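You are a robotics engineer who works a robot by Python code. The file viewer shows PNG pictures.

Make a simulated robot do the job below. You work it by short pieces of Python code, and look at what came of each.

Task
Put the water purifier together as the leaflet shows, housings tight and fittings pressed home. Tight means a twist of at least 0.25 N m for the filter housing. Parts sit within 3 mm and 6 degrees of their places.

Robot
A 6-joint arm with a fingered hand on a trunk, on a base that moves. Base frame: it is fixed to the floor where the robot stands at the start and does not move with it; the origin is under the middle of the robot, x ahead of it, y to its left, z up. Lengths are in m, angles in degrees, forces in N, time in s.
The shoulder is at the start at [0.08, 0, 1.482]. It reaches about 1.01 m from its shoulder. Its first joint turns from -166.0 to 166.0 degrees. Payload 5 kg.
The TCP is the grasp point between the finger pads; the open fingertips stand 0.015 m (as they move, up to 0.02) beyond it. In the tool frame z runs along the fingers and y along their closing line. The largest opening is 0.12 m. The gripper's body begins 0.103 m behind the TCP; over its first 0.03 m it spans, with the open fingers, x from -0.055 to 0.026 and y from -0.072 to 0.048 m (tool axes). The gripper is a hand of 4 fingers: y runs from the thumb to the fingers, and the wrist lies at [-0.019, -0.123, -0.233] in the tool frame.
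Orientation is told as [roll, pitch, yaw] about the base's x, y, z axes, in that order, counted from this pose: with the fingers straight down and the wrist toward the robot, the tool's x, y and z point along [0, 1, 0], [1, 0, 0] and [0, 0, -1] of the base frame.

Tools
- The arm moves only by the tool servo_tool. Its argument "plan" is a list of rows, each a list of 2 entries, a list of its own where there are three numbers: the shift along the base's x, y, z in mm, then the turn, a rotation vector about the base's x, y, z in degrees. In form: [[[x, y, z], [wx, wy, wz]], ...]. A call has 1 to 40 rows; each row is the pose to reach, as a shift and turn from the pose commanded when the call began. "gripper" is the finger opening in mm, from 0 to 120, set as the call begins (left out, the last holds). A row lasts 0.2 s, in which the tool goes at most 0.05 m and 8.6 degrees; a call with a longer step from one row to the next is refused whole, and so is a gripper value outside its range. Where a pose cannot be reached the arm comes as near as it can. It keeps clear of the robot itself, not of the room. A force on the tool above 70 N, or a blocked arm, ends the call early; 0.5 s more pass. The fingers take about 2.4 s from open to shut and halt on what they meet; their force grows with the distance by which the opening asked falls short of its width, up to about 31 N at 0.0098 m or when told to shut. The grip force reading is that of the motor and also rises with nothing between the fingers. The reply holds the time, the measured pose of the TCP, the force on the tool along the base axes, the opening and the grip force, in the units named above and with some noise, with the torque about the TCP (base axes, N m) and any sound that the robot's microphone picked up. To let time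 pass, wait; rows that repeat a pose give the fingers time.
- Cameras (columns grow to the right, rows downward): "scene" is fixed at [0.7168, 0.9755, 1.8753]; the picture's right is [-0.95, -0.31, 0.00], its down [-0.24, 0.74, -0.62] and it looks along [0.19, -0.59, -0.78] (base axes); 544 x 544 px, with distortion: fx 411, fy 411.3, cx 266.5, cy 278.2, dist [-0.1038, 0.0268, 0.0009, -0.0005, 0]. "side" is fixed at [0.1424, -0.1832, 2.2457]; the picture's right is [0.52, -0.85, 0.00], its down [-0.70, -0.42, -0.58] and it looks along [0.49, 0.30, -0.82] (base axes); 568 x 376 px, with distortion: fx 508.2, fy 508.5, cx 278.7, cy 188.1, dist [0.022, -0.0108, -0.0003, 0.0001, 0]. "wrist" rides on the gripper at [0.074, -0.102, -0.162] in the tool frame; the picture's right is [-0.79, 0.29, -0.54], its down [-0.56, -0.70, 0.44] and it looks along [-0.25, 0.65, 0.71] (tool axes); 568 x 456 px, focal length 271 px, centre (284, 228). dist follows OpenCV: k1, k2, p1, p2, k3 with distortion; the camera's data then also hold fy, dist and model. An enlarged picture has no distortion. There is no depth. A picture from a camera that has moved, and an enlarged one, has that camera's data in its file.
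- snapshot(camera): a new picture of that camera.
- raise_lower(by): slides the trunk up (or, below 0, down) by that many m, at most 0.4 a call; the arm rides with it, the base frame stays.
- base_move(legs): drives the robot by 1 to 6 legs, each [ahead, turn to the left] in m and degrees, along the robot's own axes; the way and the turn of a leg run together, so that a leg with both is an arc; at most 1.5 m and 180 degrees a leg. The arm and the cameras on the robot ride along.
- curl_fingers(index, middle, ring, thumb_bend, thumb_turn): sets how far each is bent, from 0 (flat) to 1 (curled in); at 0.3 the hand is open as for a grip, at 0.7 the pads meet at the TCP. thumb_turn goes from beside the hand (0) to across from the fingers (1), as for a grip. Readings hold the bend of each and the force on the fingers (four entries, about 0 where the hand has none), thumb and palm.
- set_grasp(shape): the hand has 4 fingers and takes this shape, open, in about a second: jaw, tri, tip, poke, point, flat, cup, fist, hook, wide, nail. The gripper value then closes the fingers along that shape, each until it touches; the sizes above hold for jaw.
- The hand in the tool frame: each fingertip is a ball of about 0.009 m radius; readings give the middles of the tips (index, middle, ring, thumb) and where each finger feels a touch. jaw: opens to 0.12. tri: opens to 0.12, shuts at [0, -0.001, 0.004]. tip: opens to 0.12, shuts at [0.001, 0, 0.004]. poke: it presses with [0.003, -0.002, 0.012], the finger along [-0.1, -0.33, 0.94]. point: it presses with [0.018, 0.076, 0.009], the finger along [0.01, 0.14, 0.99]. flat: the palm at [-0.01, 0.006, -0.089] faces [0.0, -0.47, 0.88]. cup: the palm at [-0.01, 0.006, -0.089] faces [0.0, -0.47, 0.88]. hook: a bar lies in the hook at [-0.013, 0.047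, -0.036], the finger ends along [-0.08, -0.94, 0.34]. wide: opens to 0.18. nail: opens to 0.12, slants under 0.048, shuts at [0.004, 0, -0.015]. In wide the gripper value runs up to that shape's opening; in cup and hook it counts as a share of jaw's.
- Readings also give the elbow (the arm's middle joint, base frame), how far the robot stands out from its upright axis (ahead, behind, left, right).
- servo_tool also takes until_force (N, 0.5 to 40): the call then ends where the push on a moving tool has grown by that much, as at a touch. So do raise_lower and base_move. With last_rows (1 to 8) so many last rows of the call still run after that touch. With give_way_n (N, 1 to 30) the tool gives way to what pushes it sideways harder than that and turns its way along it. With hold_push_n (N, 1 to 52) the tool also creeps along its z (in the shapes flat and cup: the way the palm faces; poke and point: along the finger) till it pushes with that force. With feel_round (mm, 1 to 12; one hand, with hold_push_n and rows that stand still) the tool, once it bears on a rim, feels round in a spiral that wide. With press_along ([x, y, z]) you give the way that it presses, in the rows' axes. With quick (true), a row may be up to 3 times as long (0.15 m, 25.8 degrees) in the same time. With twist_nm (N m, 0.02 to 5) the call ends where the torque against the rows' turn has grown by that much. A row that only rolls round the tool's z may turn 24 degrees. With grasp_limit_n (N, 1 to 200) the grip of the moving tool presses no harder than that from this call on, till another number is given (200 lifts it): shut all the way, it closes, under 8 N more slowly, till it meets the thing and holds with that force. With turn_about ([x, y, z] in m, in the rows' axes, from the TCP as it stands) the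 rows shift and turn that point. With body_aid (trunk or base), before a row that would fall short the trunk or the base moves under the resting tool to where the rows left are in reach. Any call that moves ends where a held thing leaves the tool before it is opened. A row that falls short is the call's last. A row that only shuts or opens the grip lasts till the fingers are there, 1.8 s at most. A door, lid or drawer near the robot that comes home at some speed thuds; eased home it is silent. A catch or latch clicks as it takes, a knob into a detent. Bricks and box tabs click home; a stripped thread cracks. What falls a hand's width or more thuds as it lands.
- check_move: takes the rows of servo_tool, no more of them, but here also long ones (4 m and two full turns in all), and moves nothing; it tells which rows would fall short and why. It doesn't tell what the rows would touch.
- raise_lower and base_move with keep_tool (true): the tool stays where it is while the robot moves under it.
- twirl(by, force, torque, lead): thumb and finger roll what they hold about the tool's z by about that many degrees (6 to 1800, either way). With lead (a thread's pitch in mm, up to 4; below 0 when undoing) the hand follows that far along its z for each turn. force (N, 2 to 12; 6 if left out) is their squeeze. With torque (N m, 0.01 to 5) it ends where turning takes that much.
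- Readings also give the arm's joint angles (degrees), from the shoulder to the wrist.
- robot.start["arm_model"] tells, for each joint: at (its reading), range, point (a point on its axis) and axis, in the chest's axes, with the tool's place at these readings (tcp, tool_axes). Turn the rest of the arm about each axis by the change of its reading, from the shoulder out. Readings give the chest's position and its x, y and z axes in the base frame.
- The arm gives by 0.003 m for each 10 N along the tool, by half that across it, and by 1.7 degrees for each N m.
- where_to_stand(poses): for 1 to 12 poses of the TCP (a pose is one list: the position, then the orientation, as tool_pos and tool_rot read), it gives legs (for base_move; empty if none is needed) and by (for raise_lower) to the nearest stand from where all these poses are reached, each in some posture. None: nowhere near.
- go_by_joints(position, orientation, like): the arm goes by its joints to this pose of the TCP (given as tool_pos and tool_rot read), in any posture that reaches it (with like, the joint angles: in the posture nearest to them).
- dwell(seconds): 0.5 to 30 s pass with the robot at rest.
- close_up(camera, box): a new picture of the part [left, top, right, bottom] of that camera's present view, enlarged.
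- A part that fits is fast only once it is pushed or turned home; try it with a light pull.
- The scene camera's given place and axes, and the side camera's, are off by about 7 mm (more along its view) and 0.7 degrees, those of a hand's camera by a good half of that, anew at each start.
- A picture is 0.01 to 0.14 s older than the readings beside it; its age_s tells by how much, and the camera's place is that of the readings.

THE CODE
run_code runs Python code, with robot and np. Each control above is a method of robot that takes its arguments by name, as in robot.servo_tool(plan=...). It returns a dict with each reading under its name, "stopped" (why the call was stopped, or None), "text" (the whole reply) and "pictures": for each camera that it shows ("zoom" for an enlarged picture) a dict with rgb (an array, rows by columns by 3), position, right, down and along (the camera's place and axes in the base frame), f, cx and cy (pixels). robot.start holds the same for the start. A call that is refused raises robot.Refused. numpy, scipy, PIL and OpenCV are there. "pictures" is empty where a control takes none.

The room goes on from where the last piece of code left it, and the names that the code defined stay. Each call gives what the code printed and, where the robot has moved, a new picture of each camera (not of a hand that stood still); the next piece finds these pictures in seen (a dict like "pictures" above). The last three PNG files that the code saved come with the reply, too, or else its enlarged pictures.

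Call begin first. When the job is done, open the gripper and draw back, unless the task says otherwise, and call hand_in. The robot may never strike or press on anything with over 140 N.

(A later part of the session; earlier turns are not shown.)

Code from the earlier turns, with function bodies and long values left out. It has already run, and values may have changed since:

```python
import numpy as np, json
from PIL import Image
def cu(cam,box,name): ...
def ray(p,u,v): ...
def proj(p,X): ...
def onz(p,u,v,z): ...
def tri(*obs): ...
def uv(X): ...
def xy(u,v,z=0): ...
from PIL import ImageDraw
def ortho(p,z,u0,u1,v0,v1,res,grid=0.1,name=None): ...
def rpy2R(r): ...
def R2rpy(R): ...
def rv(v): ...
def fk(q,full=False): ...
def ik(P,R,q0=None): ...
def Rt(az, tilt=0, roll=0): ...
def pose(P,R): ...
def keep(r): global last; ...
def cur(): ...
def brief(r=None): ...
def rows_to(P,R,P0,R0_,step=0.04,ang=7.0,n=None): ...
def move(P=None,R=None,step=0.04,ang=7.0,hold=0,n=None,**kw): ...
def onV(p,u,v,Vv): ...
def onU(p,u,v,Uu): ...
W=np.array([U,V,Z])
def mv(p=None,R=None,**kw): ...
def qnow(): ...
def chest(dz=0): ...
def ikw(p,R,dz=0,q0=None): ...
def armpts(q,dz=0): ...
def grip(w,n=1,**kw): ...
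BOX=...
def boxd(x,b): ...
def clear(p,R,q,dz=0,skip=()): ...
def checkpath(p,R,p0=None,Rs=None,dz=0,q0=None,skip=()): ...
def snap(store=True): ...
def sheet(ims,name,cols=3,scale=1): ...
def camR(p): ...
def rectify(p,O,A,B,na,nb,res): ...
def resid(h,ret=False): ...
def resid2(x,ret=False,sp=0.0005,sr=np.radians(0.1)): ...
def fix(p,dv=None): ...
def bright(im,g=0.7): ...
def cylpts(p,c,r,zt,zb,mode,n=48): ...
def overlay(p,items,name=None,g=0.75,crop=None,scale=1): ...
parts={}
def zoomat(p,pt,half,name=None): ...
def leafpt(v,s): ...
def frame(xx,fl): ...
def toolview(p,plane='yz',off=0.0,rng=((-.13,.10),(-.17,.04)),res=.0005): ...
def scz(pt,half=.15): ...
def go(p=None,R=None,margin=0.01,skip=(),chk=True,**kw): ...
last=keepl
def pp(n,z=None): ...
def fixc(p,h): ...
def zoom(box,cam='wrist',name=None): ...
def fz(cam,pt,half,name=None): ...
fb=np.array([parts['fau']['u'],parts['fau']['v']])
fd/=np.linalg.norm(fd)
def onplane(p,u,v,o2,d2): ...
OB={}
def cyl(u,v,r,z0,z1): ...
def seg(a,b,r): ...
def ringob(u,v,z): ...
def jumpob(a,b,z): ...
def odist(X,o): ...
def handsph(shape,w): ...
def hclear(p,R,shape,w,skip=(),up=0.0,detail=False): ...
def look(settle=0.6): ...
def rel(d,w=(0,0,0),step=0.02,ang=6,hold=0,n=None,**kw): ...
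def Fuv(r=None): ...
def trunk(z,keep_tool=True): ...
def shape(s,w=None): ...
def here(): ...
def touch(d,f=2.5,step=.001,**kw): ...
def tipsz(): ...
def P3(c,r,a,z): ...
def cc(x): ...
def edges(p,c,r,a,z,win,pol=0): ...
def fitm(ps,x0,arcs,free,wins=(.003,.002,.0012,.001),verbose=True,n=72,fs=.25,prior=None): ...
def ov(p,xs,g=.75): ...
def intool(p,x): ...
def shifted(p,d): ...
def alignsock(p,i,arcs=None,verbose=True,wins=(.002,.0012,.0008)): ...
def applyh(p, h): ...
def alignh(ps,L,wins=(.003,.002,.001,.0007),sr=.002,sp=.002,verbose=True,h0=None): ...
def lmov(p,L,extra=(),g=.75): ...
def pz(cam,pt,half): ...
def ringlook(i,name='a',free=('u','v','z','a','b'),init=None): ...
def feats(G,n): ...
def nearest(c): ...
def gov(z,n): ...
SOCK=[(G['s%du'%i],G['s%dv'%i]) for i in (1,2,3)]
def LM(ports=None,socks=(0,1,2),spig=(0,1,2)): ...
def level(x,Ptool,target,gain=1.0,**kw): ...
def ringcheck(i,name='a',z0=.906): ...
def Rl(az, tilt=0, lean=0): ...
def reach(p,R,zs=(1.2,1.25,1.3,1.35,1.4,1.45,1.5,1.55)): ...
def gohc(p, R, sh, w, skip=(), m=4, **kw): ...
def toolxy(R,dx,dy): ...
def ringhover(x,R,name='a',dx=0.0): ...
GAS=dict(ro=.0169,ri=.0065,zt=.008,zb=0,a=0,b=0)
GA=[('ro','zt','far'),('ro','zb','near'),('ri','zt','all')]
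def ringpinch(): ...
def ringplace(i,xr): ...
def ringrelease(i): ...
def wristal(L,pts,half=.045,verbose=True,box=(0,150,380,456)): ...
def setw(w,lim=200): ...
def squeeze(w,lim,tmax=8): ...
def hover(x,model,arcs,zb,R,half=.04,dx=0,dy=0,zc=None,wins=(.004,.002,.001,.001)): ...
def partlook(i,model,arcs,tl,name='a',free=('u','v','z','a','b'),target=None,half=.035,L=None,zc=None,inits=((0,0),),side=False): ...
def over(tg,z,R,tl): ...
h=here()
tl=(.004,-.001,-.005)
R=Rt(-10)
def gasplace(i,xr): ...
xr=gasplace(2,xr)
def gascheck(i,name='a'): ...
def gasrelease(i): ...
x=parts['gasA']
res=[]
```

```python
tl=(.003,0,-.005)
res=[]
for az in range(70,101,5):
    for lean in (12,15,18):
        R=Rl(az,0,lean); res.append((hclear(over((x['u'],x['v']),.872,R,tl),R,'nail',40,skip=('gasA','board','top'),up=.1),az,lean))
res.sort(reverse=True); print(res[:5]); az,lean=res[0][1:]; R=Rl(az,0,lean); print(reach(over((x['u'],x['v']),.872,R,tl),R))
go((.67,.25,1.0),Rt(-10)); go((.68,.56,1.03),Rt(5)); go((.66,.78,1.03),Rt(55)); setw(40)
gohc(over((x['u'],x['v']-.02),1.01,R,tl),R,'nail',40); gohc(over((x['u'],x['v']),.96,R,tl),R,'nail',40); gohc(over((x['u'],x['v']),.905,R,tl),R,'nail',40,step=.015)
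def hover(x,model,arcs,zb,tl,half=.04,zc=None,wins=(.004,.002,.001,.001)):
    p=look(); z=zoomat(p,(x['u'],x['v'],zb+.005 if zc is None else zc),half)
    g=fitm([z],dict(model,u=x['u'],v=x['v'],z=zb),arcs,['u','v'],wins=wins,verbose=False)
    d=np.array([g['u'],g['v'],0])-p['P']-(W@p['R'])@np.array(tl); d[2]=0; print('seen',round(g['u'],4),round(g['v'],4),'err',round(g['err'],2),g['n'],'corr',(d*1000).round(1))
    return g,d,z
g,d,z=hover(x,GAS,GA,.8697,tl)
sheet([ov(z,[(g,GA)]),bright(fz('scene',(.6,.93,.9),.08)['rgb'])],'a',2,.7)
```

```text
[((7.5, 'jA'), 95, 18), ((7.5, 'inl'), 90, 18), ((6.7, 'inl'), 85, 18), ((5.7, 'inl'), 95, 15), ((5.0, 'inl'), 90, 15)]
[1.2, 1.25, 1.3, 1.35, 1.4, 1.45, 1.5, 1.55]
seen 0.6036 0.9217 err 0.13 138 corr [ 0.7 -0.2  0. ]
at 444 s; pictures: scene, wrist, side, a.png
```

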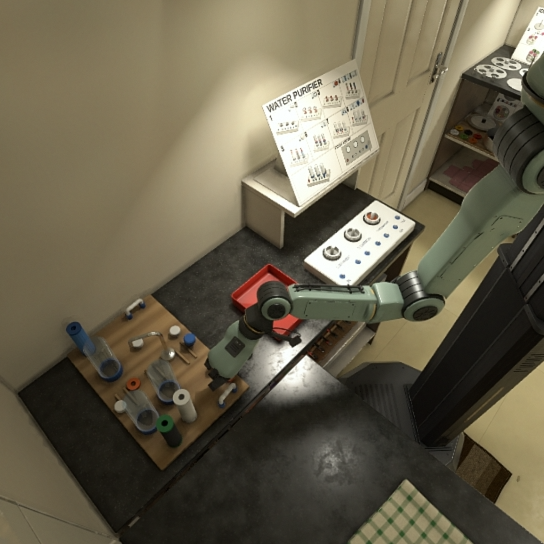

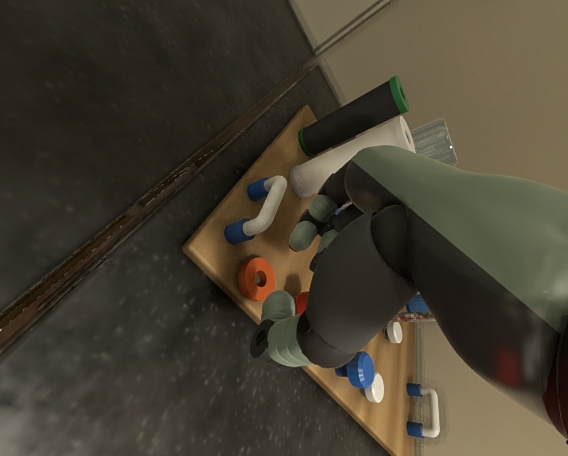

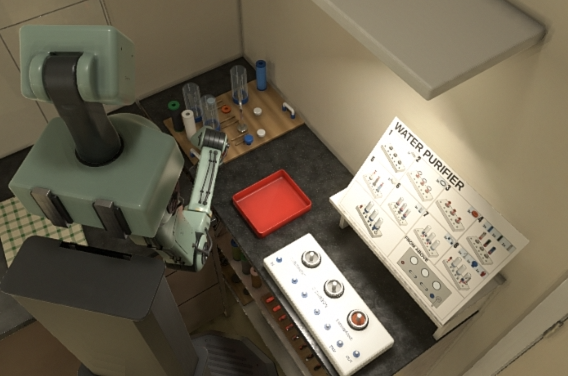

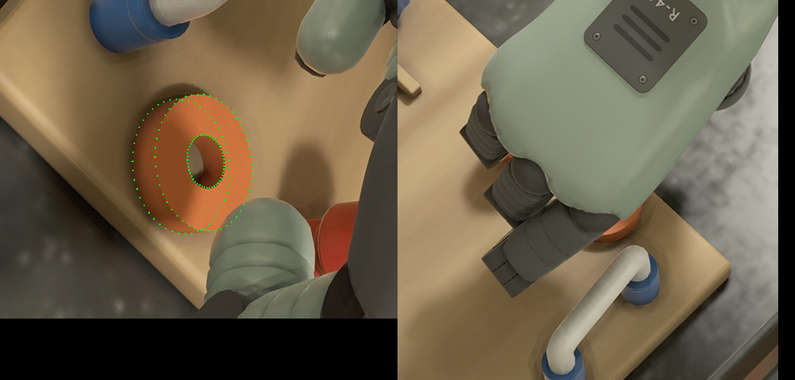

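```python
def nailpick(x,model,arcs,tl,R,zstop=.877,w=20,lim=5,name='a'):
    g,d,z=hover(x,model,arcs,.8697,tl); assert np.linalg.norm(d)<.007 and g['err']<.3
    rel(d,n=1); rel([0,0,zstop-here()[2]],step=.005,until_force=3); brief()
    if last['stopped']: return
    touch([0,0,-.016],f=3); brief(); print(tipsz())
    squeeze(w,lim); p=look(); zg=zoomat(p,(x['u'],x['v'],.88),.04)
    rel([0,0,.006],step=.002); rel([0,0,.012],step=.004); brief(); p=look(); z2=zoomat(p,(x['u'],x['v'],.89),.04)
    sheet([ov(z,[(g,arcs)]),bright(zg['rgb']),bright(z2['rgb'])],name,3,.7)
setw(37); nailpick(x,GAS,GA,(.003,0,-.010),R)
```

```text
seen 0.6036 0.9217 err 0.13 137 corr [ 2.3 -0.1  0. ]
t 446.9 uvz [0.609  0.9225 0.8764] rot [-18.2, 0.3, 69.5] F [0.1, -0.3, -0.3] T [-0.01, 0.03, 0.03] w 0.038 g 0.1 ff [0.0, 0.0, 0.0, 0.0, 0.0, 0.1] stop None
t 449.8 uvz [0.6103 0.9235 0.8694] rot [-18.2, 0.2, 69.5] F [0.8, -0.9, 1.4] T [0.06, -0.02, 0.0] w 0.038 g 0.1 ff [1.1, 0.1, 0.0, 0.0, 0.0, 0.1] stop stopped in row 12: the force on the tool changed by as much as was asked; the commanded pose now lies on the row's line, as far along as the tool got
[[3.1, 27.9, -15.1], [3.4, -28.5, -16.2]]
t 451.4 uvz [0.6101 0.9234 0.8697] rot [-18.2, 0.3, 69.5] F [-0.4, -0.2, 1.9] T [0.0, -0.01, 0.01] w 0.0285 g 3.3 ff [3.4, 0.0, 0.1, 0.0, 2.7, 0.0] stop None
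[[3.8, 23.8, -15.0], [3.5, -24.9, -16.4]]
t 453.8 uvz [0.6093 0.9236 0.8861] rot [-18.2, 0.3, 69.5] F [0.2, 0.2, -0.1] T [-0.01, 0.02, 0.02] w 0.0273 g 3.2 ff [3.0, 0.1, 0.1, 0.1, 3.4, 0.0] stop None
at 454 s; pictures: scene, wrist, side, a.png
```

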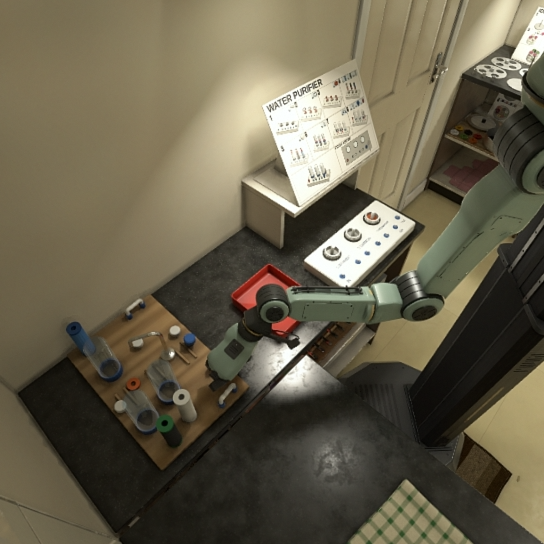

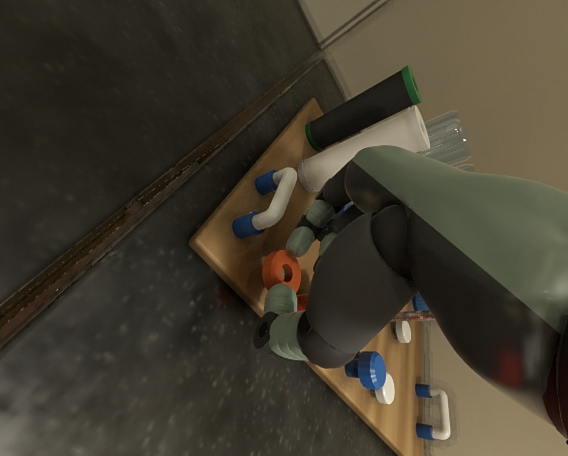

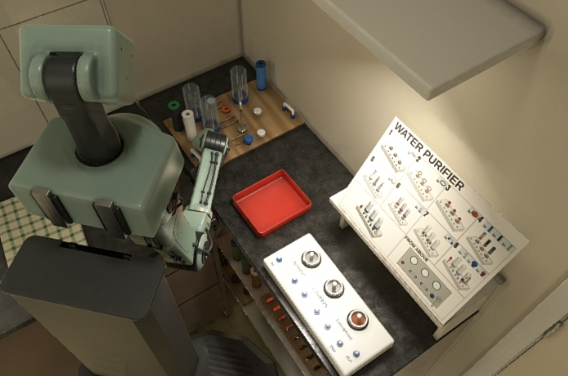

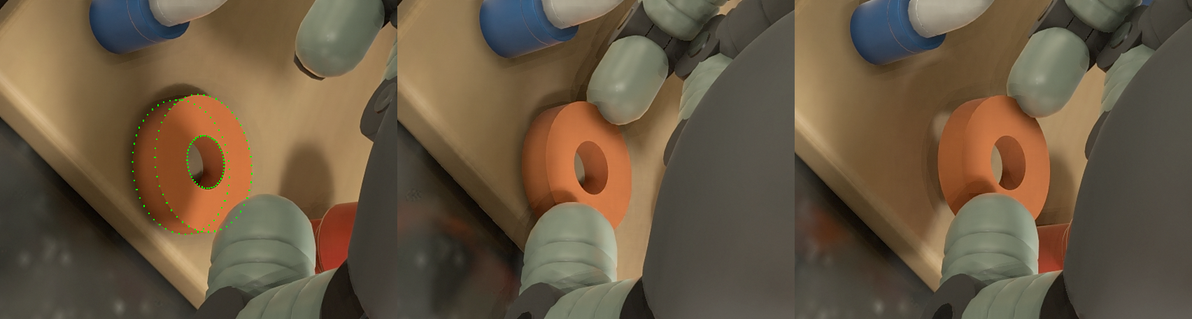

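```python
del OB['gasA']
h=here(); gohc((h[0],h[1],.95),R,'nail',27,step=.015,m=3); gohc((h[0]+.01,h[1]-.03,1.0),R,'nail',27,step=.02); gohc((.68,.76,1.01),Rl(45,0,12),'nail',27,step=.03,ang=5); brief()
tl=(.003,.001,.001); R=Rl(-10,0,12)
go((.68,.55,1.0),Rl(0,0,12),step=.035); go(over(SOCK[1],.985,R,tl),R,step=.035); go(over(SOCK[1],.949,R,tl),step=.012)
xr,off=partlook(1,GAS,GA,tl,inits=((0,0),(0,.2),(0,-.2))); brief()
```

```text
t 459.6 uvz [0.6798 0.7587 1.0121] rot [-12.2, 0.1, 18.9] F [0.4, -0.8, -0.4] T [-0.01, 0.01, -0.02] w 0.0263 g 3.5 ff [3.1, 0.1, 0.1, 0.0, 3.6, 0.1] stop None
align mm [-1.11  1.1  -0.51] deg [0.01 0.15 0.08] err 0.12 273
off mm [-0.02  1.87] z 0.9474 tilt [-5.4 -6. ] err 0.17 tool [0.6605 0.309  0.9506] in tool [5.3 0.4 2.1]
t 465.2 uvz [0.6615 0.3095 0.95  ] rot [-12.5, 0.1, -35.8] F [-0.3, 0.6, -0.1] T [-0.02, -0.01, -0.02] w 0.0255 g 3.2 ff [3.2, 0.1, 0.1, 0.0, 3.7, 0.0] stop None
at 465 s; pictures: scene, wrist, side, a.png
```

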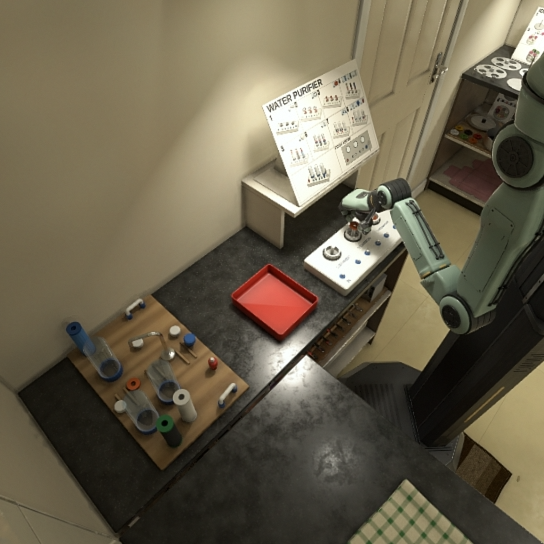

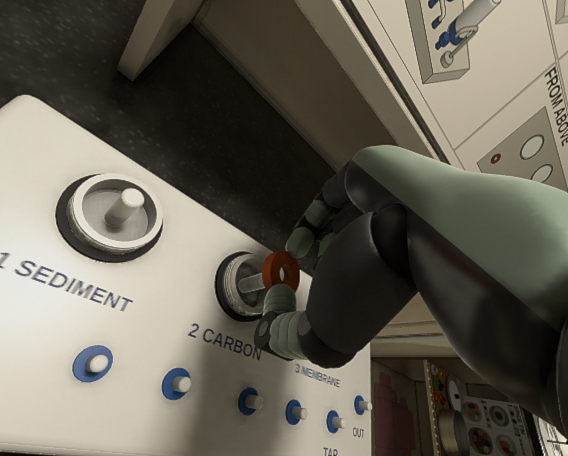

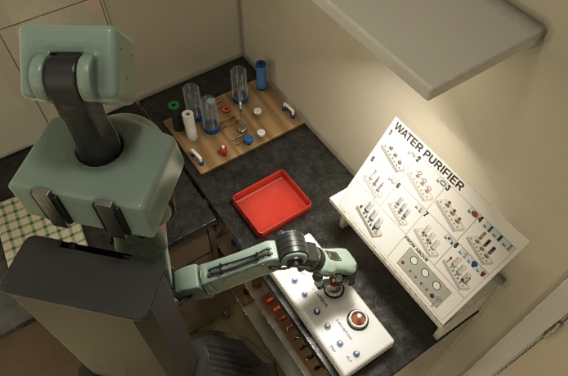

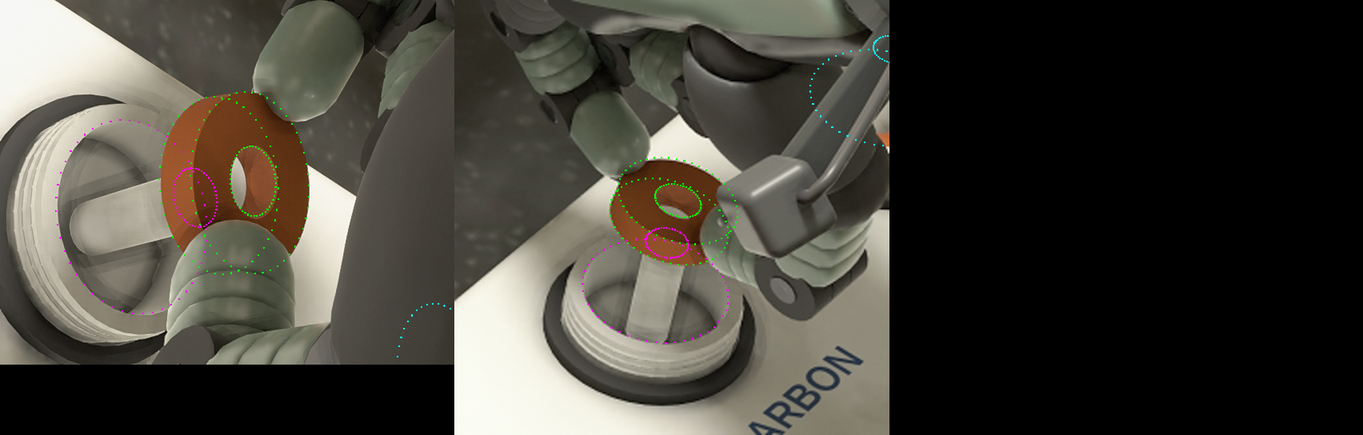

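```python
xr=gasplace(1,xr)
if xr['z']<.924 and not last['stopped']: gasrelease(1)
```

```text
level [-5.9  5.4  0. ] [ 0.4 -1.5 -5.3]
align mm [-0.9  -0.52 -0.37] deg [-0.04  0.18  0.04] err 0.12 268
off mm [0.02 1.68] z 0.9429 tilt [ 1.1 -0.8] err 0.17 tool [0.6615 0.308  0.9456] in tool [ 5.9 -0.6  0.8]
t 471.8 uvz [0.6616 0.3053 0.9254] rot [-19.1, 3.9, -36.1] F [0.2, 0.9, -0.5] T [0.03, 0.0, 0.0] w 0.0263 g 2.8 ff [2.9, 0.0, 0.0, 0.0, 3.5, 0.0] stop None
align mm [ 0.47  0.78 -0.34] deg [-0.03  0.22  0.08] err 0.13 264
off mm [0.09 0.3 ] z 0.9223 tilt [ 2.4 -1.4] err 0.2 tool [0.6613 0.3061 0.9244] in tool [ 6.3 -0.4  0.2]
t 474.4 uvz [0.6613 0.3063 0.9199] rot [-18.9, 3.9, -36.0] F [1.3, 0.0, 1.0] T [0.02, -0.02, -0.03] w 0.0268 g 2.8 ff [4.0, 0.1, 0.1, 0.0, 3.3, 0.0] stop stopped in row 6: the force on the tool changed by as much as was asked; the commanded pose now lies on the row's line, as far along as the tool got
align mm [ 0.17  0.85 -0.28] deg [-0.08  0.02  0.03] err 0.12 296
gasket bottom z 0.9018 0.21
at 479 s; pictures: scene, wrist, side, b.png, a.png
```

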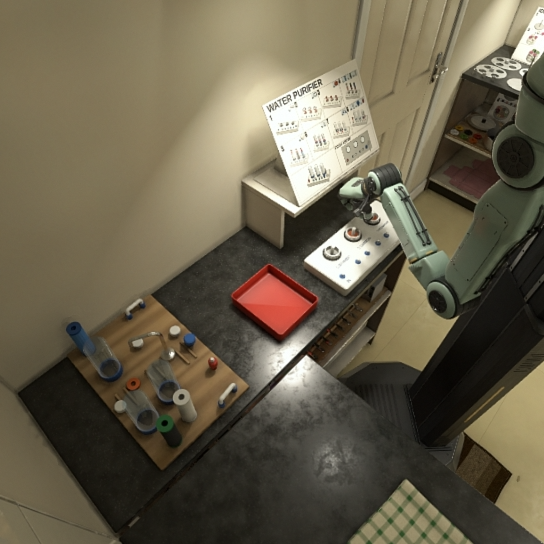

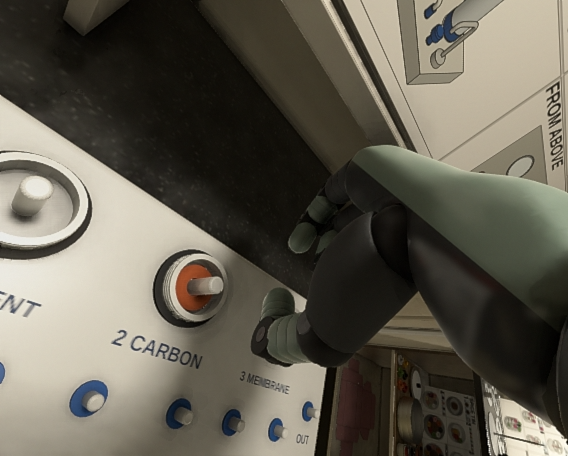

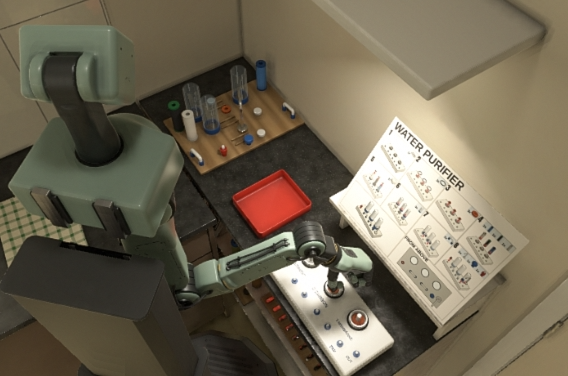

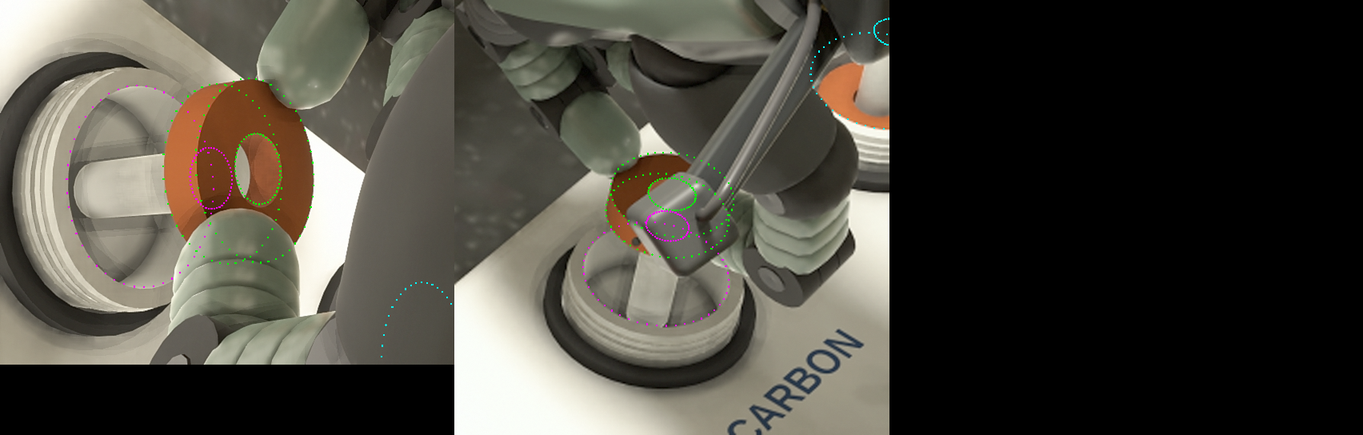

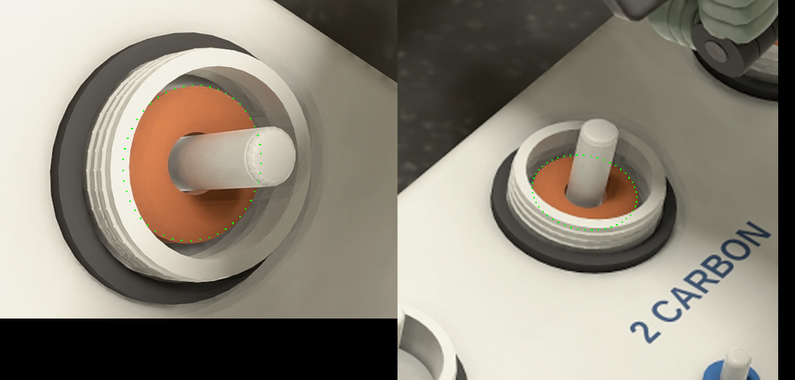

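```python
go((.665,.33,1.02),Rt(-5)); go((.69,.60,1.04),Rt(15))
x=parts['gasC']; tl=(.003,0,-.008)
for rem in [(),('fau',),('fau','hA'),('fau','hC'),('hA',)]:
    res=[]
    for az in range(0,121,10):
        for lean in (-15,0,15):
            R=Rl(az,0,lean); p_=over((x['u'],x['v']),.875,R,tl); res.append((hclear(p_,R,'nail',38,skip=('gasC','board','top','rails')+rem,up=.16),az,lean,hclear(p_,R,'nail',38,skip=[k for k in list(OB)+list(BOX) if k!='rails'])[0]))
    res.sort(reverse=True); print(rem,res[:4])
```

```text
() [((-1.7, 'hA'), 90, 15, -1.9), ((-2.8, 'capC'), 100, 15, -2.0), ((-7.8, 'fau'), 110, 15, -2.2), ((-10.7, 'hA'), 80, 15, -1.9)]
('fau',) [((-1.7, 'hA'), 90, 15, -1.9), ((-2.8, 'capC'), 100, 15, -2.0), ((-3.1, 'capC'), 120, 15, -2.1), ((-4.7, 'capC'), 110, 15, -2.2)]
('fau', 'hA') [((1.6, 'hC'), 80, 15, -1.9), ((1.3, 'capC'), 90, 15, -1.9), ((-2.4, 'white'), 70, 15, -2.1), ((-2.8, 'capC'), 100, 15, -2.0)]
('fau', 'hC') [((18.1, 'capC'), 80, -15, -2.0), ((10.2, 'hA'), 70, -15, -1.7), ((10.2, 'capC'), 90, -15, -1.9), ((7.1, 'hA'), 60, -15, 0.3)]
('hA',) [((1.6, 'hC'), 80, 15, -1.9), ((1.3, 'capC'), 90, 15, -1.9), ((-2.4, 'white'), 70, 15, -2.1), ((-2.8, 'capC'), 100, 15, -2.0)]
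at 482 s; pictures: scene, wrist, side
```

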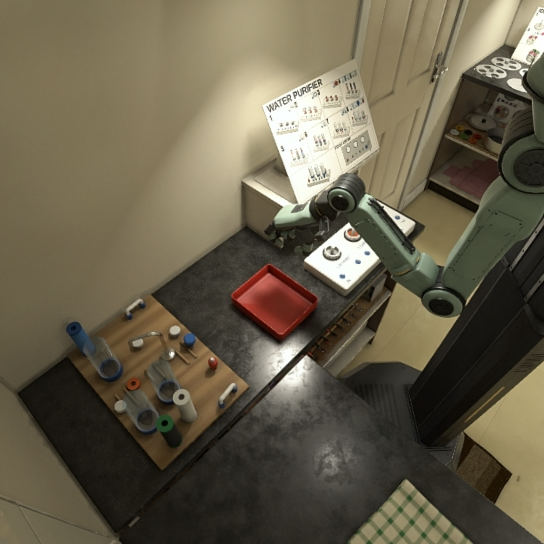

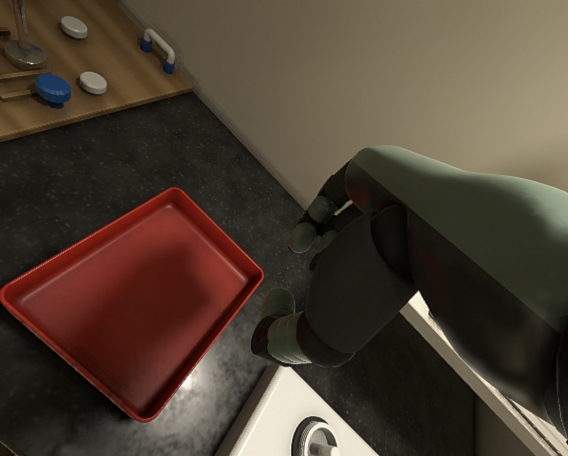

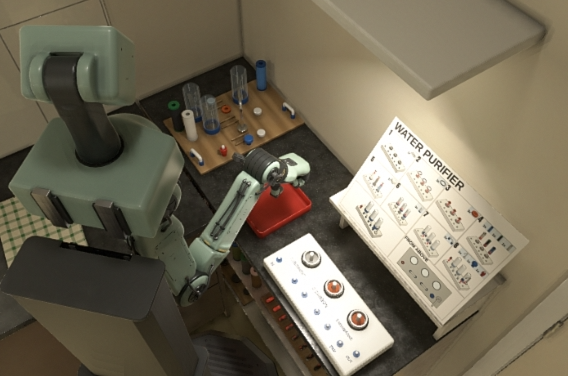

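```python
for rem in [('hC',),('fau','hC')]:
    res=[]
    for az in range(50,121,5):
        for lean in (-15,-8,0,8,15):
            R=Rl(az,0,lean); p_=over((x['u'],x['v']),.875,R,tl); res.append((hclear(p_,R,'nail',38,skip=('gasC','board','top','rails')+rem,up=.16),az,lean))
    res.sort(reverse=True); print(rem,[(r_,reach(over((x['u'],x['v']),.875,Rl(r_[1],0,r_[2]),tl),Rl(r_[1],0,r_[2]),zs=(1.15,1.2,1.25,1.3))) for r_ in res[:4]])
xh=parts['hC']
for rem in [(),('fau',)]:
    res=[]
    for az in range(20,91,10):
        for tilt in (0,5,10,20):
            R=Rl(az,tilt,0); p_=(xh['u'],xh['v'],.995)
            rr=reach(p_,R,zs=(1.2,1.25,1.3))
            if rr: res.append((hclear(p_,R,'tri',70,skip=('hC',)+rem,up=.1),az,tilt,rr))
    print(rem,sorted(res,reverse=True)[:6])
pf=(*(fb+fd*.024),.9985)
for az in (-25,155): print(az,hclear(pf,Rt(az),'tri',25,skip=('fau',),up=.1,detail=True),reach(pf,Rt(az),zs=np.arange(1.3,1.57,.02).round(2)))
```

```text
('hC',) [(((-1.4, 'capC'), 95, 15), [1.15, 1.2, 1.25, 1.3]), (((-1.7, 'hA'), 90, 15), [1.15, 1.2, 1.25, 1.3]), (((-2.8, 'capC'), 100, 15), [1.15, 1.2, 1.25, 1.3]), (((-4.1, 'fau'), 90, 8), [1.15, 1.2, 1.25, 1.3])]
('fau', 'hC') [(((18.1, 'capC'), 80, -15), [1.15, 1.2]), (((14.8, 'hA'), 75, -15), [1.15, 1.2, 1.25]), (((14.1, 'capC'), 85, -15), []), (((12.6, 'capC'), 85, -8), [1.15, 1.2, 1.25])]
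() [((31.6, 'blue'), 20, 20, [1.2, 1.25, 1.3]), ((26.1, 'fau'), 30, 10, [1.2, 1.25, 1.3]), ((24.8, 'fau'), 30, 20, [1.2, 1.25, 1.3]), ((24.6, 'blue'), 20, 10, [1.2, 1.25, 1.3]), ((24.4, 'fau'), 90, 20, [1.2, 1.25]), ((22.6, 'blue'), 30, 5, [1.2, 1.25, 1.3])]
('fau',) [((59.9, 'blue'), 90, 20, [1.2, 1.25]), ((59.9, 'blue'), 80, 20, [1.2, 1.25, 1.3]), ((56.7, 'blue'), 80, 10, [1.2, 1.25, 1.3]), ((52.7, 'blue'), 70, 20, [1.2, 1.25, 1.3]), ((51.1, 'blue'), 70, 10, [1.2, 1.25, 1.3]), ((50.7, 'blue'), 70, 5, [1.2, 1.25, 1.3])]
-25 [('hA', 32.6), ('hC', 82.2), ('hB', 99.4)] [np.float64(1.3), np.float64(1.32), np.float64(1.34), np.float64(1.36), np.float64(1.38), np.float64(1.4), np.float64(1.42), np.float64(1.44), np.float64(1.46), np.float64(1.48), np.float64(1.5), np.float64(1.52)]
155 [('wall', 23.4), ('hA', 25.4), ('hC', 64.0)] []
at 482 s; pictures: none, as the robot has not moved
```

```python
for pt,az in [((.33,1.06,1.0),-5),((.33,1.06,1.05),-5),((.33,1.06,1.0),175),((.33,1.06,1.05),175),((.36,1.08,1.0),-10),((.36,1.08,1.05),170),((.6026-.028,.1315,1.04),-90),((.6026-.028,.1315,1.07),-90)]:
    print(pt,az,[(zc,ikw(pt,Rt(az),zc-last['chest position'][2],np.array([10,45,0,60,10,-70,-10.]))[0].round(0).tolist(),round(ikw(pt,Rt(az),zc-last['chest position'][2],np.array([10,45,0,60,10,-70,-10.]))[1],1)) for zc in (1.555,)])
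shape('tri'); setw(28)
pf=np.array((*(fb+fd*.028),1.003)); R=Rt(-25)
go((.72,.80,1.06),Rt(0)); trunk(1.50)
gohc(pf+[0,-.04,.05],R,'tri',28); gohc(pf+[0,0,.03],R,'tri',28,step=.02)
p=look(); print(p['P'],qnow())
z=zoomat(p,tuple(pf+[0,0,0]),.06)
def dots(p,pts,g=.75):
    im=Image.fromarray(bright(p['rgb'],g)); d=ImageDraw.Draw(im)
    for x_,y_ in proj(p,np.array(pts)@W): d.ellipse([x_-1.5,y_-1.5,x_+1.5,y_+1.5],fill=(0,255,0))
    return np.array(im)
line=[(*(fb+fd*s_),.9985) for s_ in np.arange(.012,.07,.008)]+[(*fb,z_) for z_ in np.arange(.89,.98,.01)]
sheet([dots(z,line),dots(fz('scene',tuple(pf),.08),line),dots(fz('side',tuple(pf),.08),line)],'a',3,.8)
```

```text
(0.33, 1.06, 1.0) -5 [(1.555, [-52.0, 32.0, 0.0, 65.0, -37.0, -103.0, 96.0], np.float64(0.0))]
(0.33, 1.06, 1.05) -5 [(1.555, [-52.0, 33.0, 0.0, 72.0, -39.0, -109.0, 91.0], np.float64(0.0))]
(0.33, 1.06, 1.0) 175 [(1.555, [-29.0, 39.0, 0.0, 52.0, 37.0, -98.0, -98.0], np.float64(0.0))]
(0.33, 1.06, 1.05) 175 [(1.555, [-29.0, 39.0, 0.0, 61.0, 38.0, -105.0, -93.0], np.float64(0.0))]
(0.36, 1.08, 1.0) -10 [(1.555, [-49.0, 37.0, 0.0, 56.0, -36.0, -101.0, 100.0], np.float64(0.0))]
(0.36, 1.08, 1.05) 170 [(1.555, [-26.0, 42.0, 0.0, 55.0, 37.0, -101.0, -93.0], np.float64(0.0))]
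(0.5746, 0.1315, 1.04) -90 [(1.555, [83.0, -1.0, 0.0, 119.0, -29.0, -93.0, 44.0], np.float64(0.0))]
(0.5746, 0.1315, 1.07) -90 [(1.555, [83.0, 0.0, 0.0, 123.0, -29.0, -98.0, 42.0], np.float64(0.0))]
[0.771  1.0221 1.0347] [-12.6  56.1   0.   34.1 -36.8 -85.9  84.1]
at 491 s; pictures: scene, wrist, side, a.png
```

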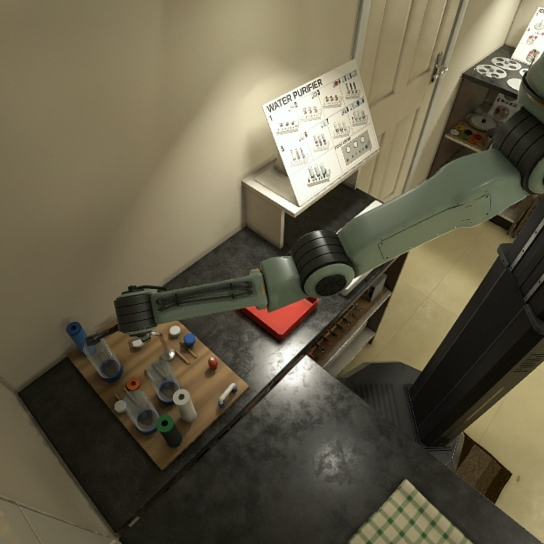

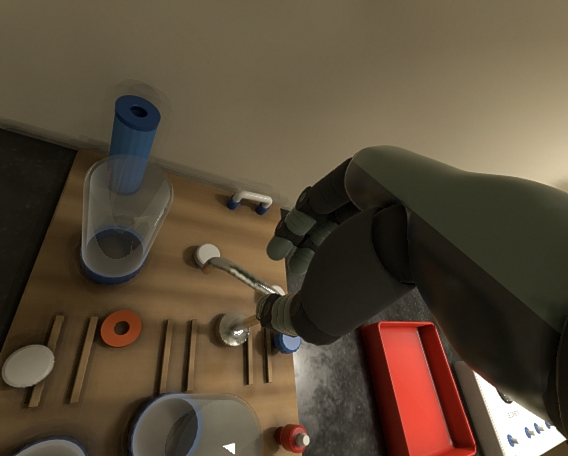

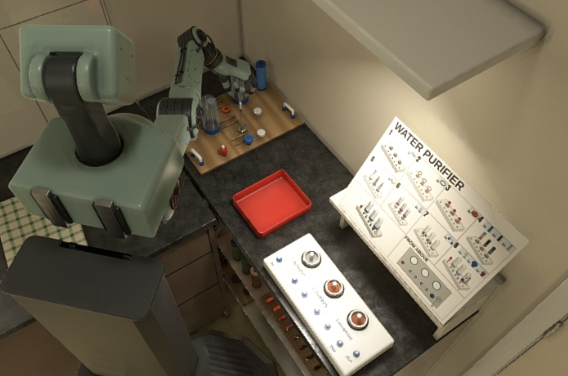

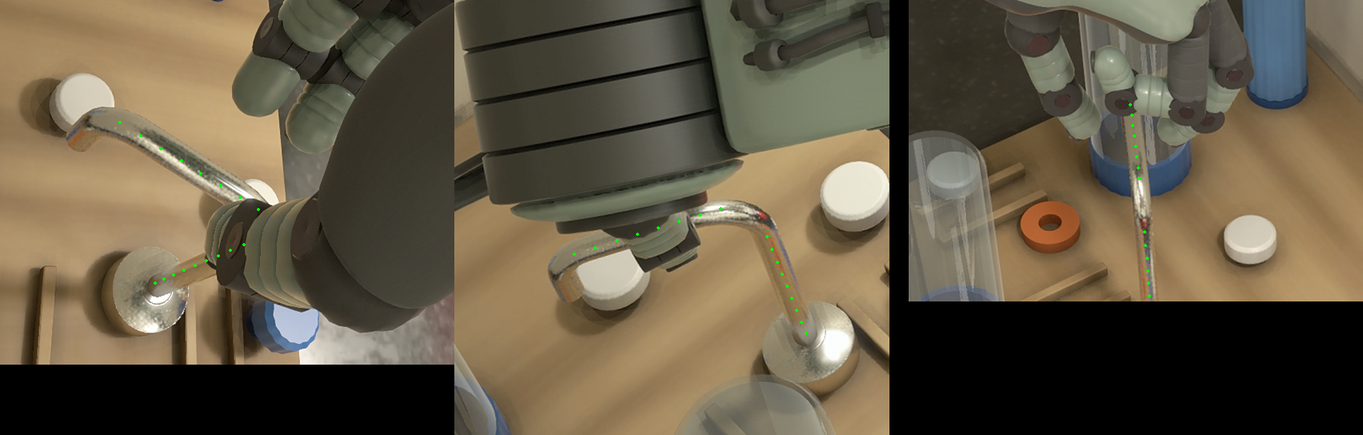

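```python
d=pf-p['P']; rel([d[0],d[1],0],n=1); rel([0,0,d[2]],step=.006,until_force=3); brief()
squeeze(0,6); squeeze(0,14); print(last['fingertips'])
p=look(); z=zoomat(p,tuple(pf),.06)
rel([0,0,.006],step=.002); rel([0,0,.02],step=.005); keep(robot.dwell(seconds=1)); brief()
p=look(); z2=zoomat(p,(*fb,.96),.1)
l2=np.array(line)+[0,0,.026]
sheet([dots(z,line),dots(z2,l2),dots(fz('scene',(*fb,.96),.1),l2),dots(fz('side',(*fb,.96),.1),l2)],'a',4,.65)
```

```text
t 493.0 uvz [0.7768 1.0212 1.002 ] rot [-0.1, 0.0, -50.9] F [-0.2, -0.5, 0.0] T [-0.01, 0.0, -0.01] w 0.03 g 0.0 ff [0.0, 0.0, 0.0, 0.1, 0.0, 0.0] stop None
t 495.4 uvz [0.7768 1.0213 1.0021] rot [0.1, 0.0, -50.8] F [-0.4, 0.0, -0.6] T [0.0, -0.02, 0.02] w 0.0057 g 5.7 ff [2.7, 2.6, 0.0, 0.1, 5.1, 0.0] stop None
[[11.4, 8.9, 5.0], [0.0, -15.3, 2.9]]
t 497.0 uvz [0.7768 1.0213 1.002 ] rot [0.1, 0.0, -50.8] F [0.0, -0.5, -0.1] T [-0.01, 0.01, 0.02] w 0.0032 g 13.6 ff [6.3, 6.0, 0.0, 0.0, 12.2, 0.1] stop None
[[10.9, 7.6, 4.9], [0.0, -15.3, 2.9]]
[[0.0109, 0.0076, 0.0049], [-0.012, 0.0072, 0.0048], [-0.0326, -0.0052, -0.0777], [0.0, -0.0153, 0.0029]]
t 500.7 uvz [0.7762 1.0209 1.0276] rot [0.0, 0.1, -50.8] F [0.5, 0.5, -1.5] T [0.02, 0.01, -0.04] w 0.0032 g 14.2 ff [5.9, 6.8, 0.0, 0.0, 13.0, 0.0] stop None
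at 501 s; pictures: scene, wrist, side, a.png
```

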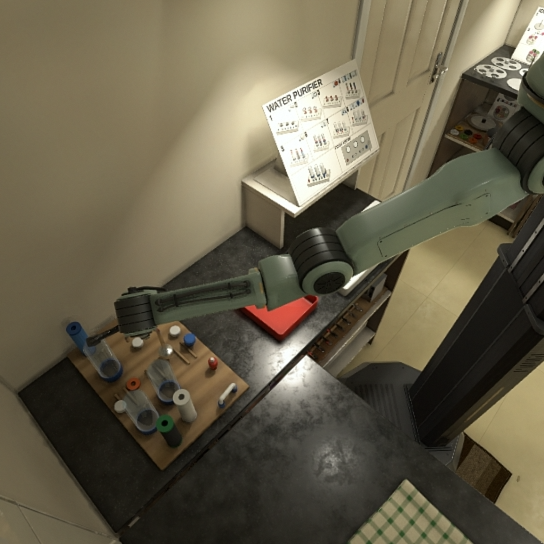

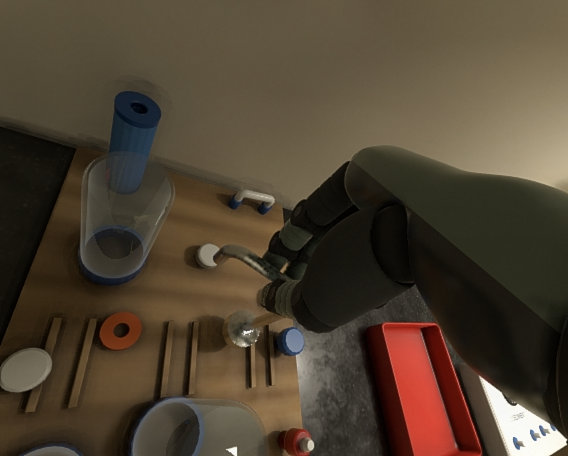

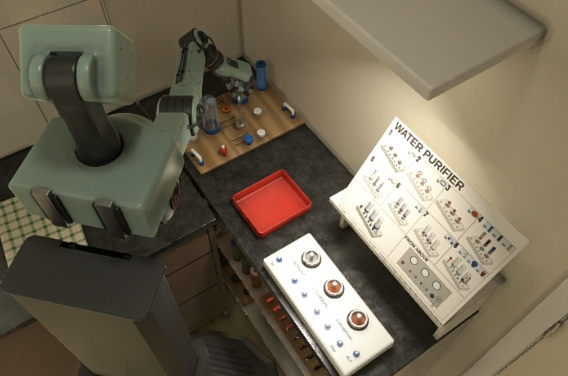

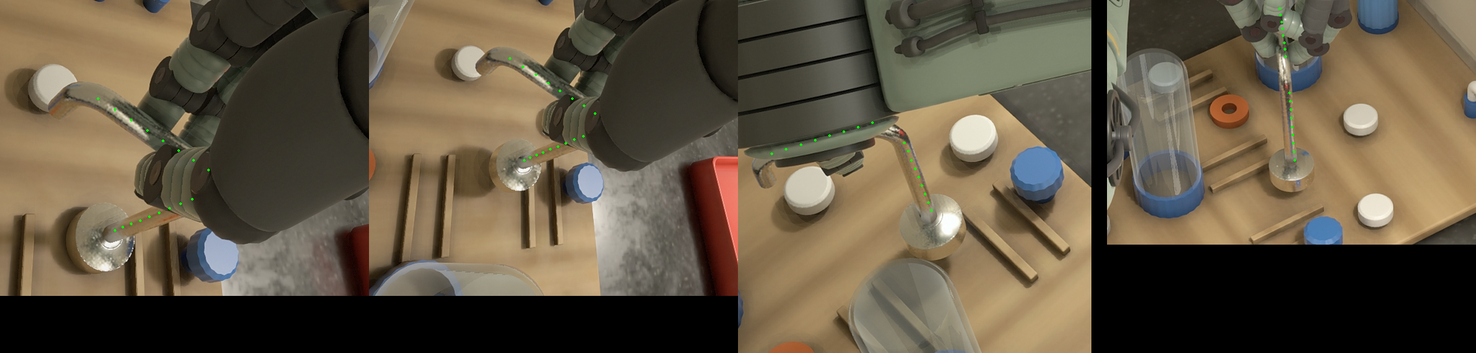

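```python
del OB['fau']
h=here(); go((h[0],h[1],1.07),step=.015); go((.74,.84,1.065),Rt(-5),step=.025,ang=4); trunk(1.555)
go((.52,.87,1.06),Rt(25),step=.025,ang=4); go((.40,.97,1.05),Rt(15),step=.025,ang=4); go((.34,1.09,1.035),Rt(-5),step=.025,ang=4); brief()
p=look(); print(p['P'])
rel([0,0,-.02],step=.005,until_force=3); brief()
if not last['stopped']: touch([0,0,-.035],f=2.5); brief()
p=look(); z2=zoomat(p,(.338,1.062,.93),.1)
sheet([bright(z2['rgb']),bright(fz('scene',(.338,1.062,.93),.1)['rgb']),bright(fz('side',(.338,1.062,.93),.1)['rgb'])],'a',3,.7)
```

```text
t 511.9 uvz [0.343  1.0905 1.0356] rot [0.1, 0.0, -30.9] F [0.1, -0.3, -0.5] T [-0.02, 0.02, -0.05] w 0.0 g 13.6 ff [0.0, 0.0, 0.0, 0.0, 0.1, 0.0] stop None
[0.343  1.0911 1.0367]
t 513.9 uvz [0.3419 1.0899 1.015 ] rot [0.2, -0.2, -30.7] F [0.5, 0.9, -0.5] T [0.01, 0.01, 0.02] w 0.0 g 13.8 ff [0.0, 0.0, 0.0, 0.1, 0.0, 0.0] stop None
t 520.6 uvz [0.3414 1.0901 0.9862] rot [0.2, -0.2, -30.7] F [0.9, 0.5, -0.2] T [0.0, -0.03, -0.01] w 0.0 g 14.0 ff [0.0, 0.0, 0.0, 0.0, 0.0, 0.0] stop stopped in row 32: the held thing left the tool; the commanded pose is now the measured one
at 521 s; pictures: scene, wrist, side, a.png
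```

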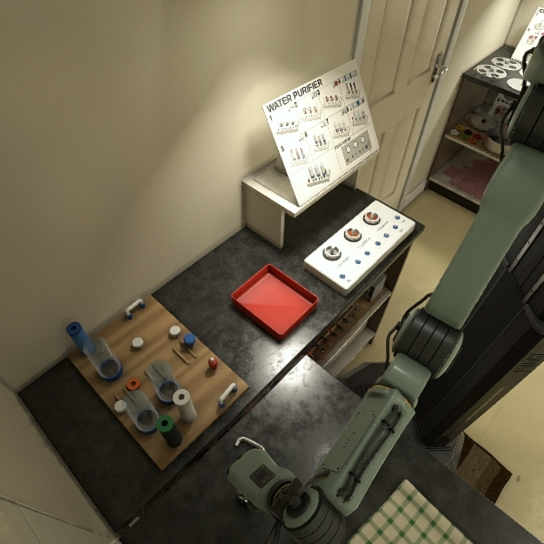

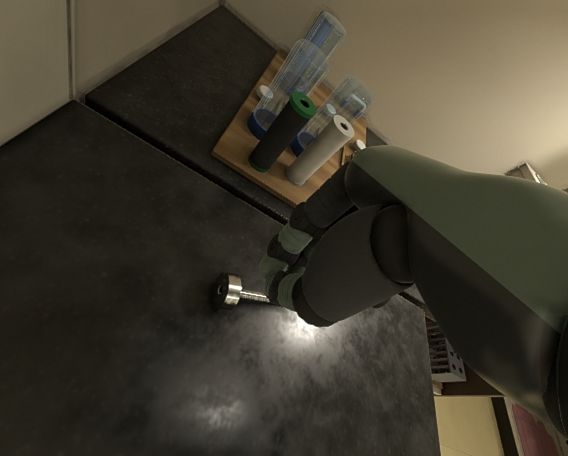

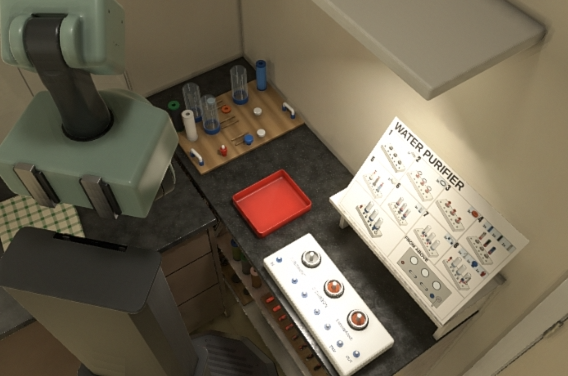

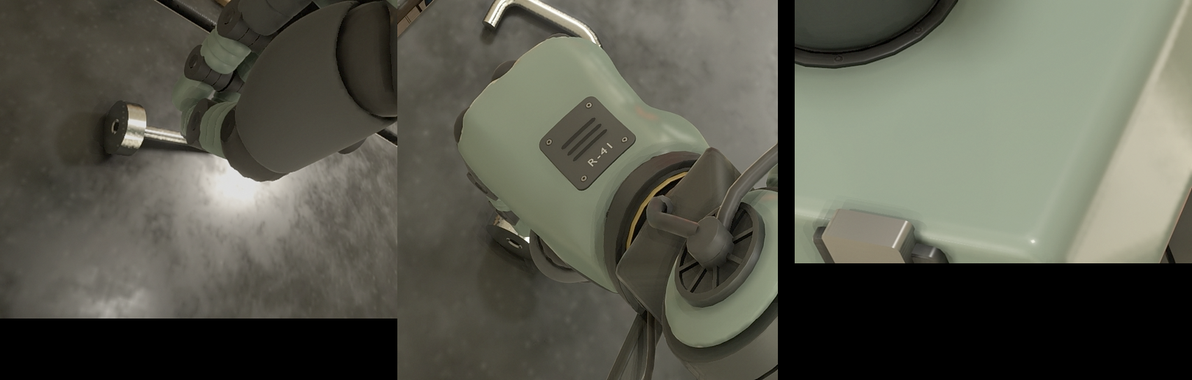

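```python
rel([0,0,.04]); setw(30); go((.47,.95,1.04),Rt(35)); 
p=look(); zf=zoomat(p,(.38,1.04,.865),.09); s=fz('scene',(.38,1.04,.865),.1)
sheet([bright(zf['rgb']),bright(s['rgb'])],'a',2)
ortho(s,.863,.28,.48,.94,1.14,.0004,grid=.05,name='b');
```

```text
at 526 s; pictures: scene, wrist, side, a.png, b.png
```

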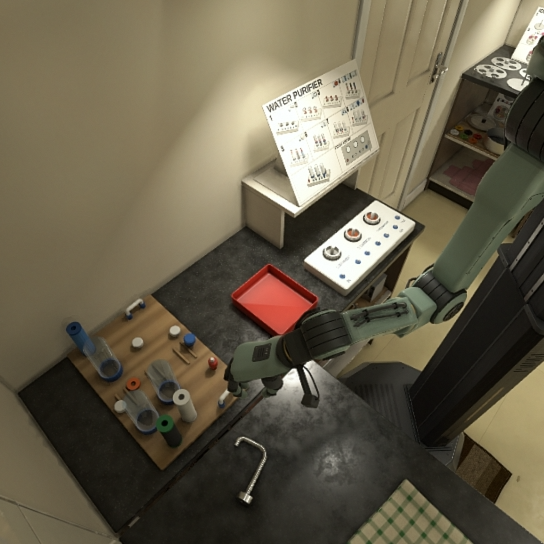

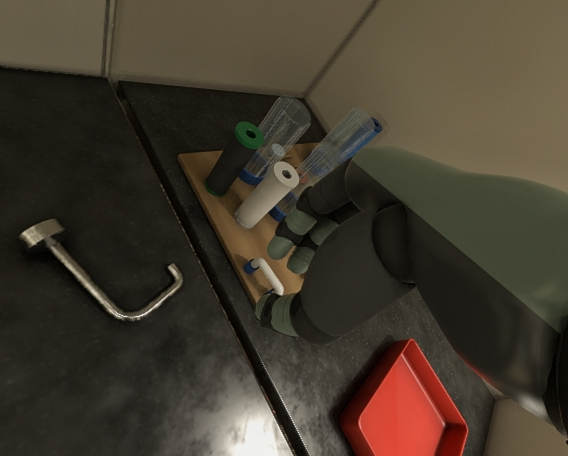

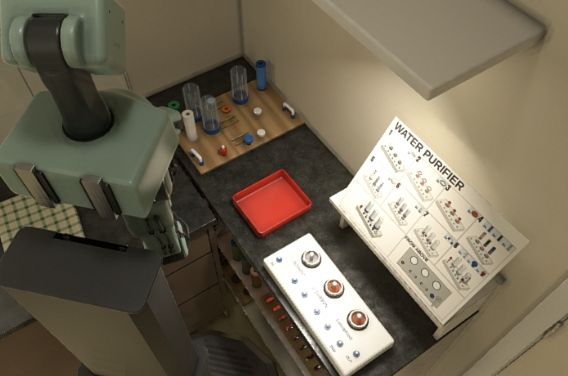

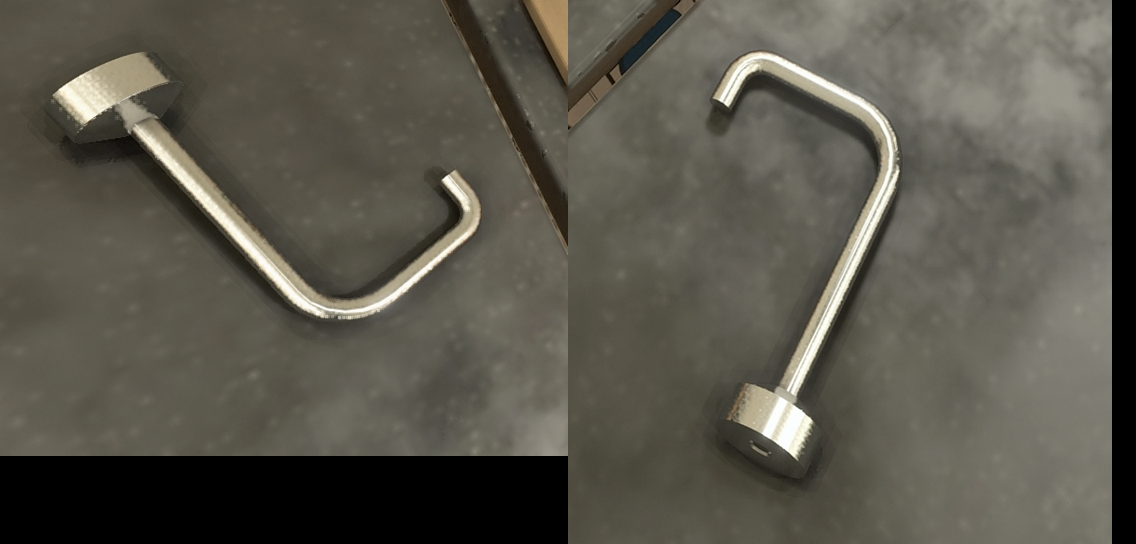

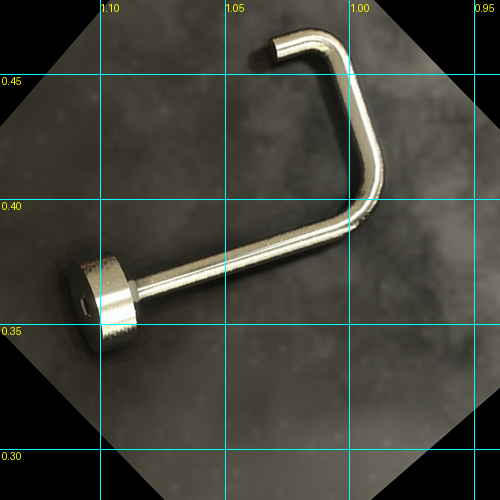

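```python
OB['fau']=[seg([.36,1.1,.875],[.40,.99,.862],.006),seg([.40,.99,.862],[.465,1.01,.862],.006),cyl(.36,1.097,.021,.857,.897)]
HOU=dict(ro=.029,rt=.0272,zb=0,zc=.016,zt=.140,a=0,b=0); HA=[('ro','zb','near'),('ro','zc','near')]
go((.62,.86,1.08),Rt(45)); go((.78,.92,1.08),Rt(50,5)); setw(72); trunk(1.30); brief(); print(qnow())
R=Rt(52,7); xh=parts['hC']
gohc((xh['u']-.02,xh['v']-.04,1.06),R,'tri',72); gohc((xh['u'],xh['v'],1.045),R,'tri',72); print(qnow())
p=look(); z=zoomat(p,(xh['u'],xh['v'],.95),.075); s=fz('scene',(xh['u'],xh['v'],.94),.1)
g=fitm([z],dict(HOU,u=xh['u'],v=xh['v'],z=.8697),HA[:1],['u','v']); print(p['P'])
sheet([ov(q,[(g,HA+[('rt','zt')])]) for q in (z,s)],'a',2)
```

```text
t 536.8 uvz [0.7808 0.9204 1.0796] rot [-0.1, -5.1, 24.5] F [0.1, -0.3, 0.1] T [-0.02, -0.02, 0.0] w 0.0689 g 0.1 ff [0.0, 0.0, 0.0, 0.0, 0.0, 0.0] stop None
[   7.    45.3    0.   100.7    8.2 -104.4   -7.2]
[ -3.2  65.7   0.   46.5   2.6 -68.2  -3.7]
{'ro': 0.029, 'rt': 0.0272, 'zb': 0.0, 'zc': 0.016, 'zt': 0.14, 'a': 0.0, 'b': 0.0, 'u': 0.8335, 'v': 1.1331, 'z': 0.8697, 'err': 0.2351, 'n': 31.0}
[0.8331 1.1325 1.0436]
at 540 s; pictures: scene, wrist, side, a.png
```

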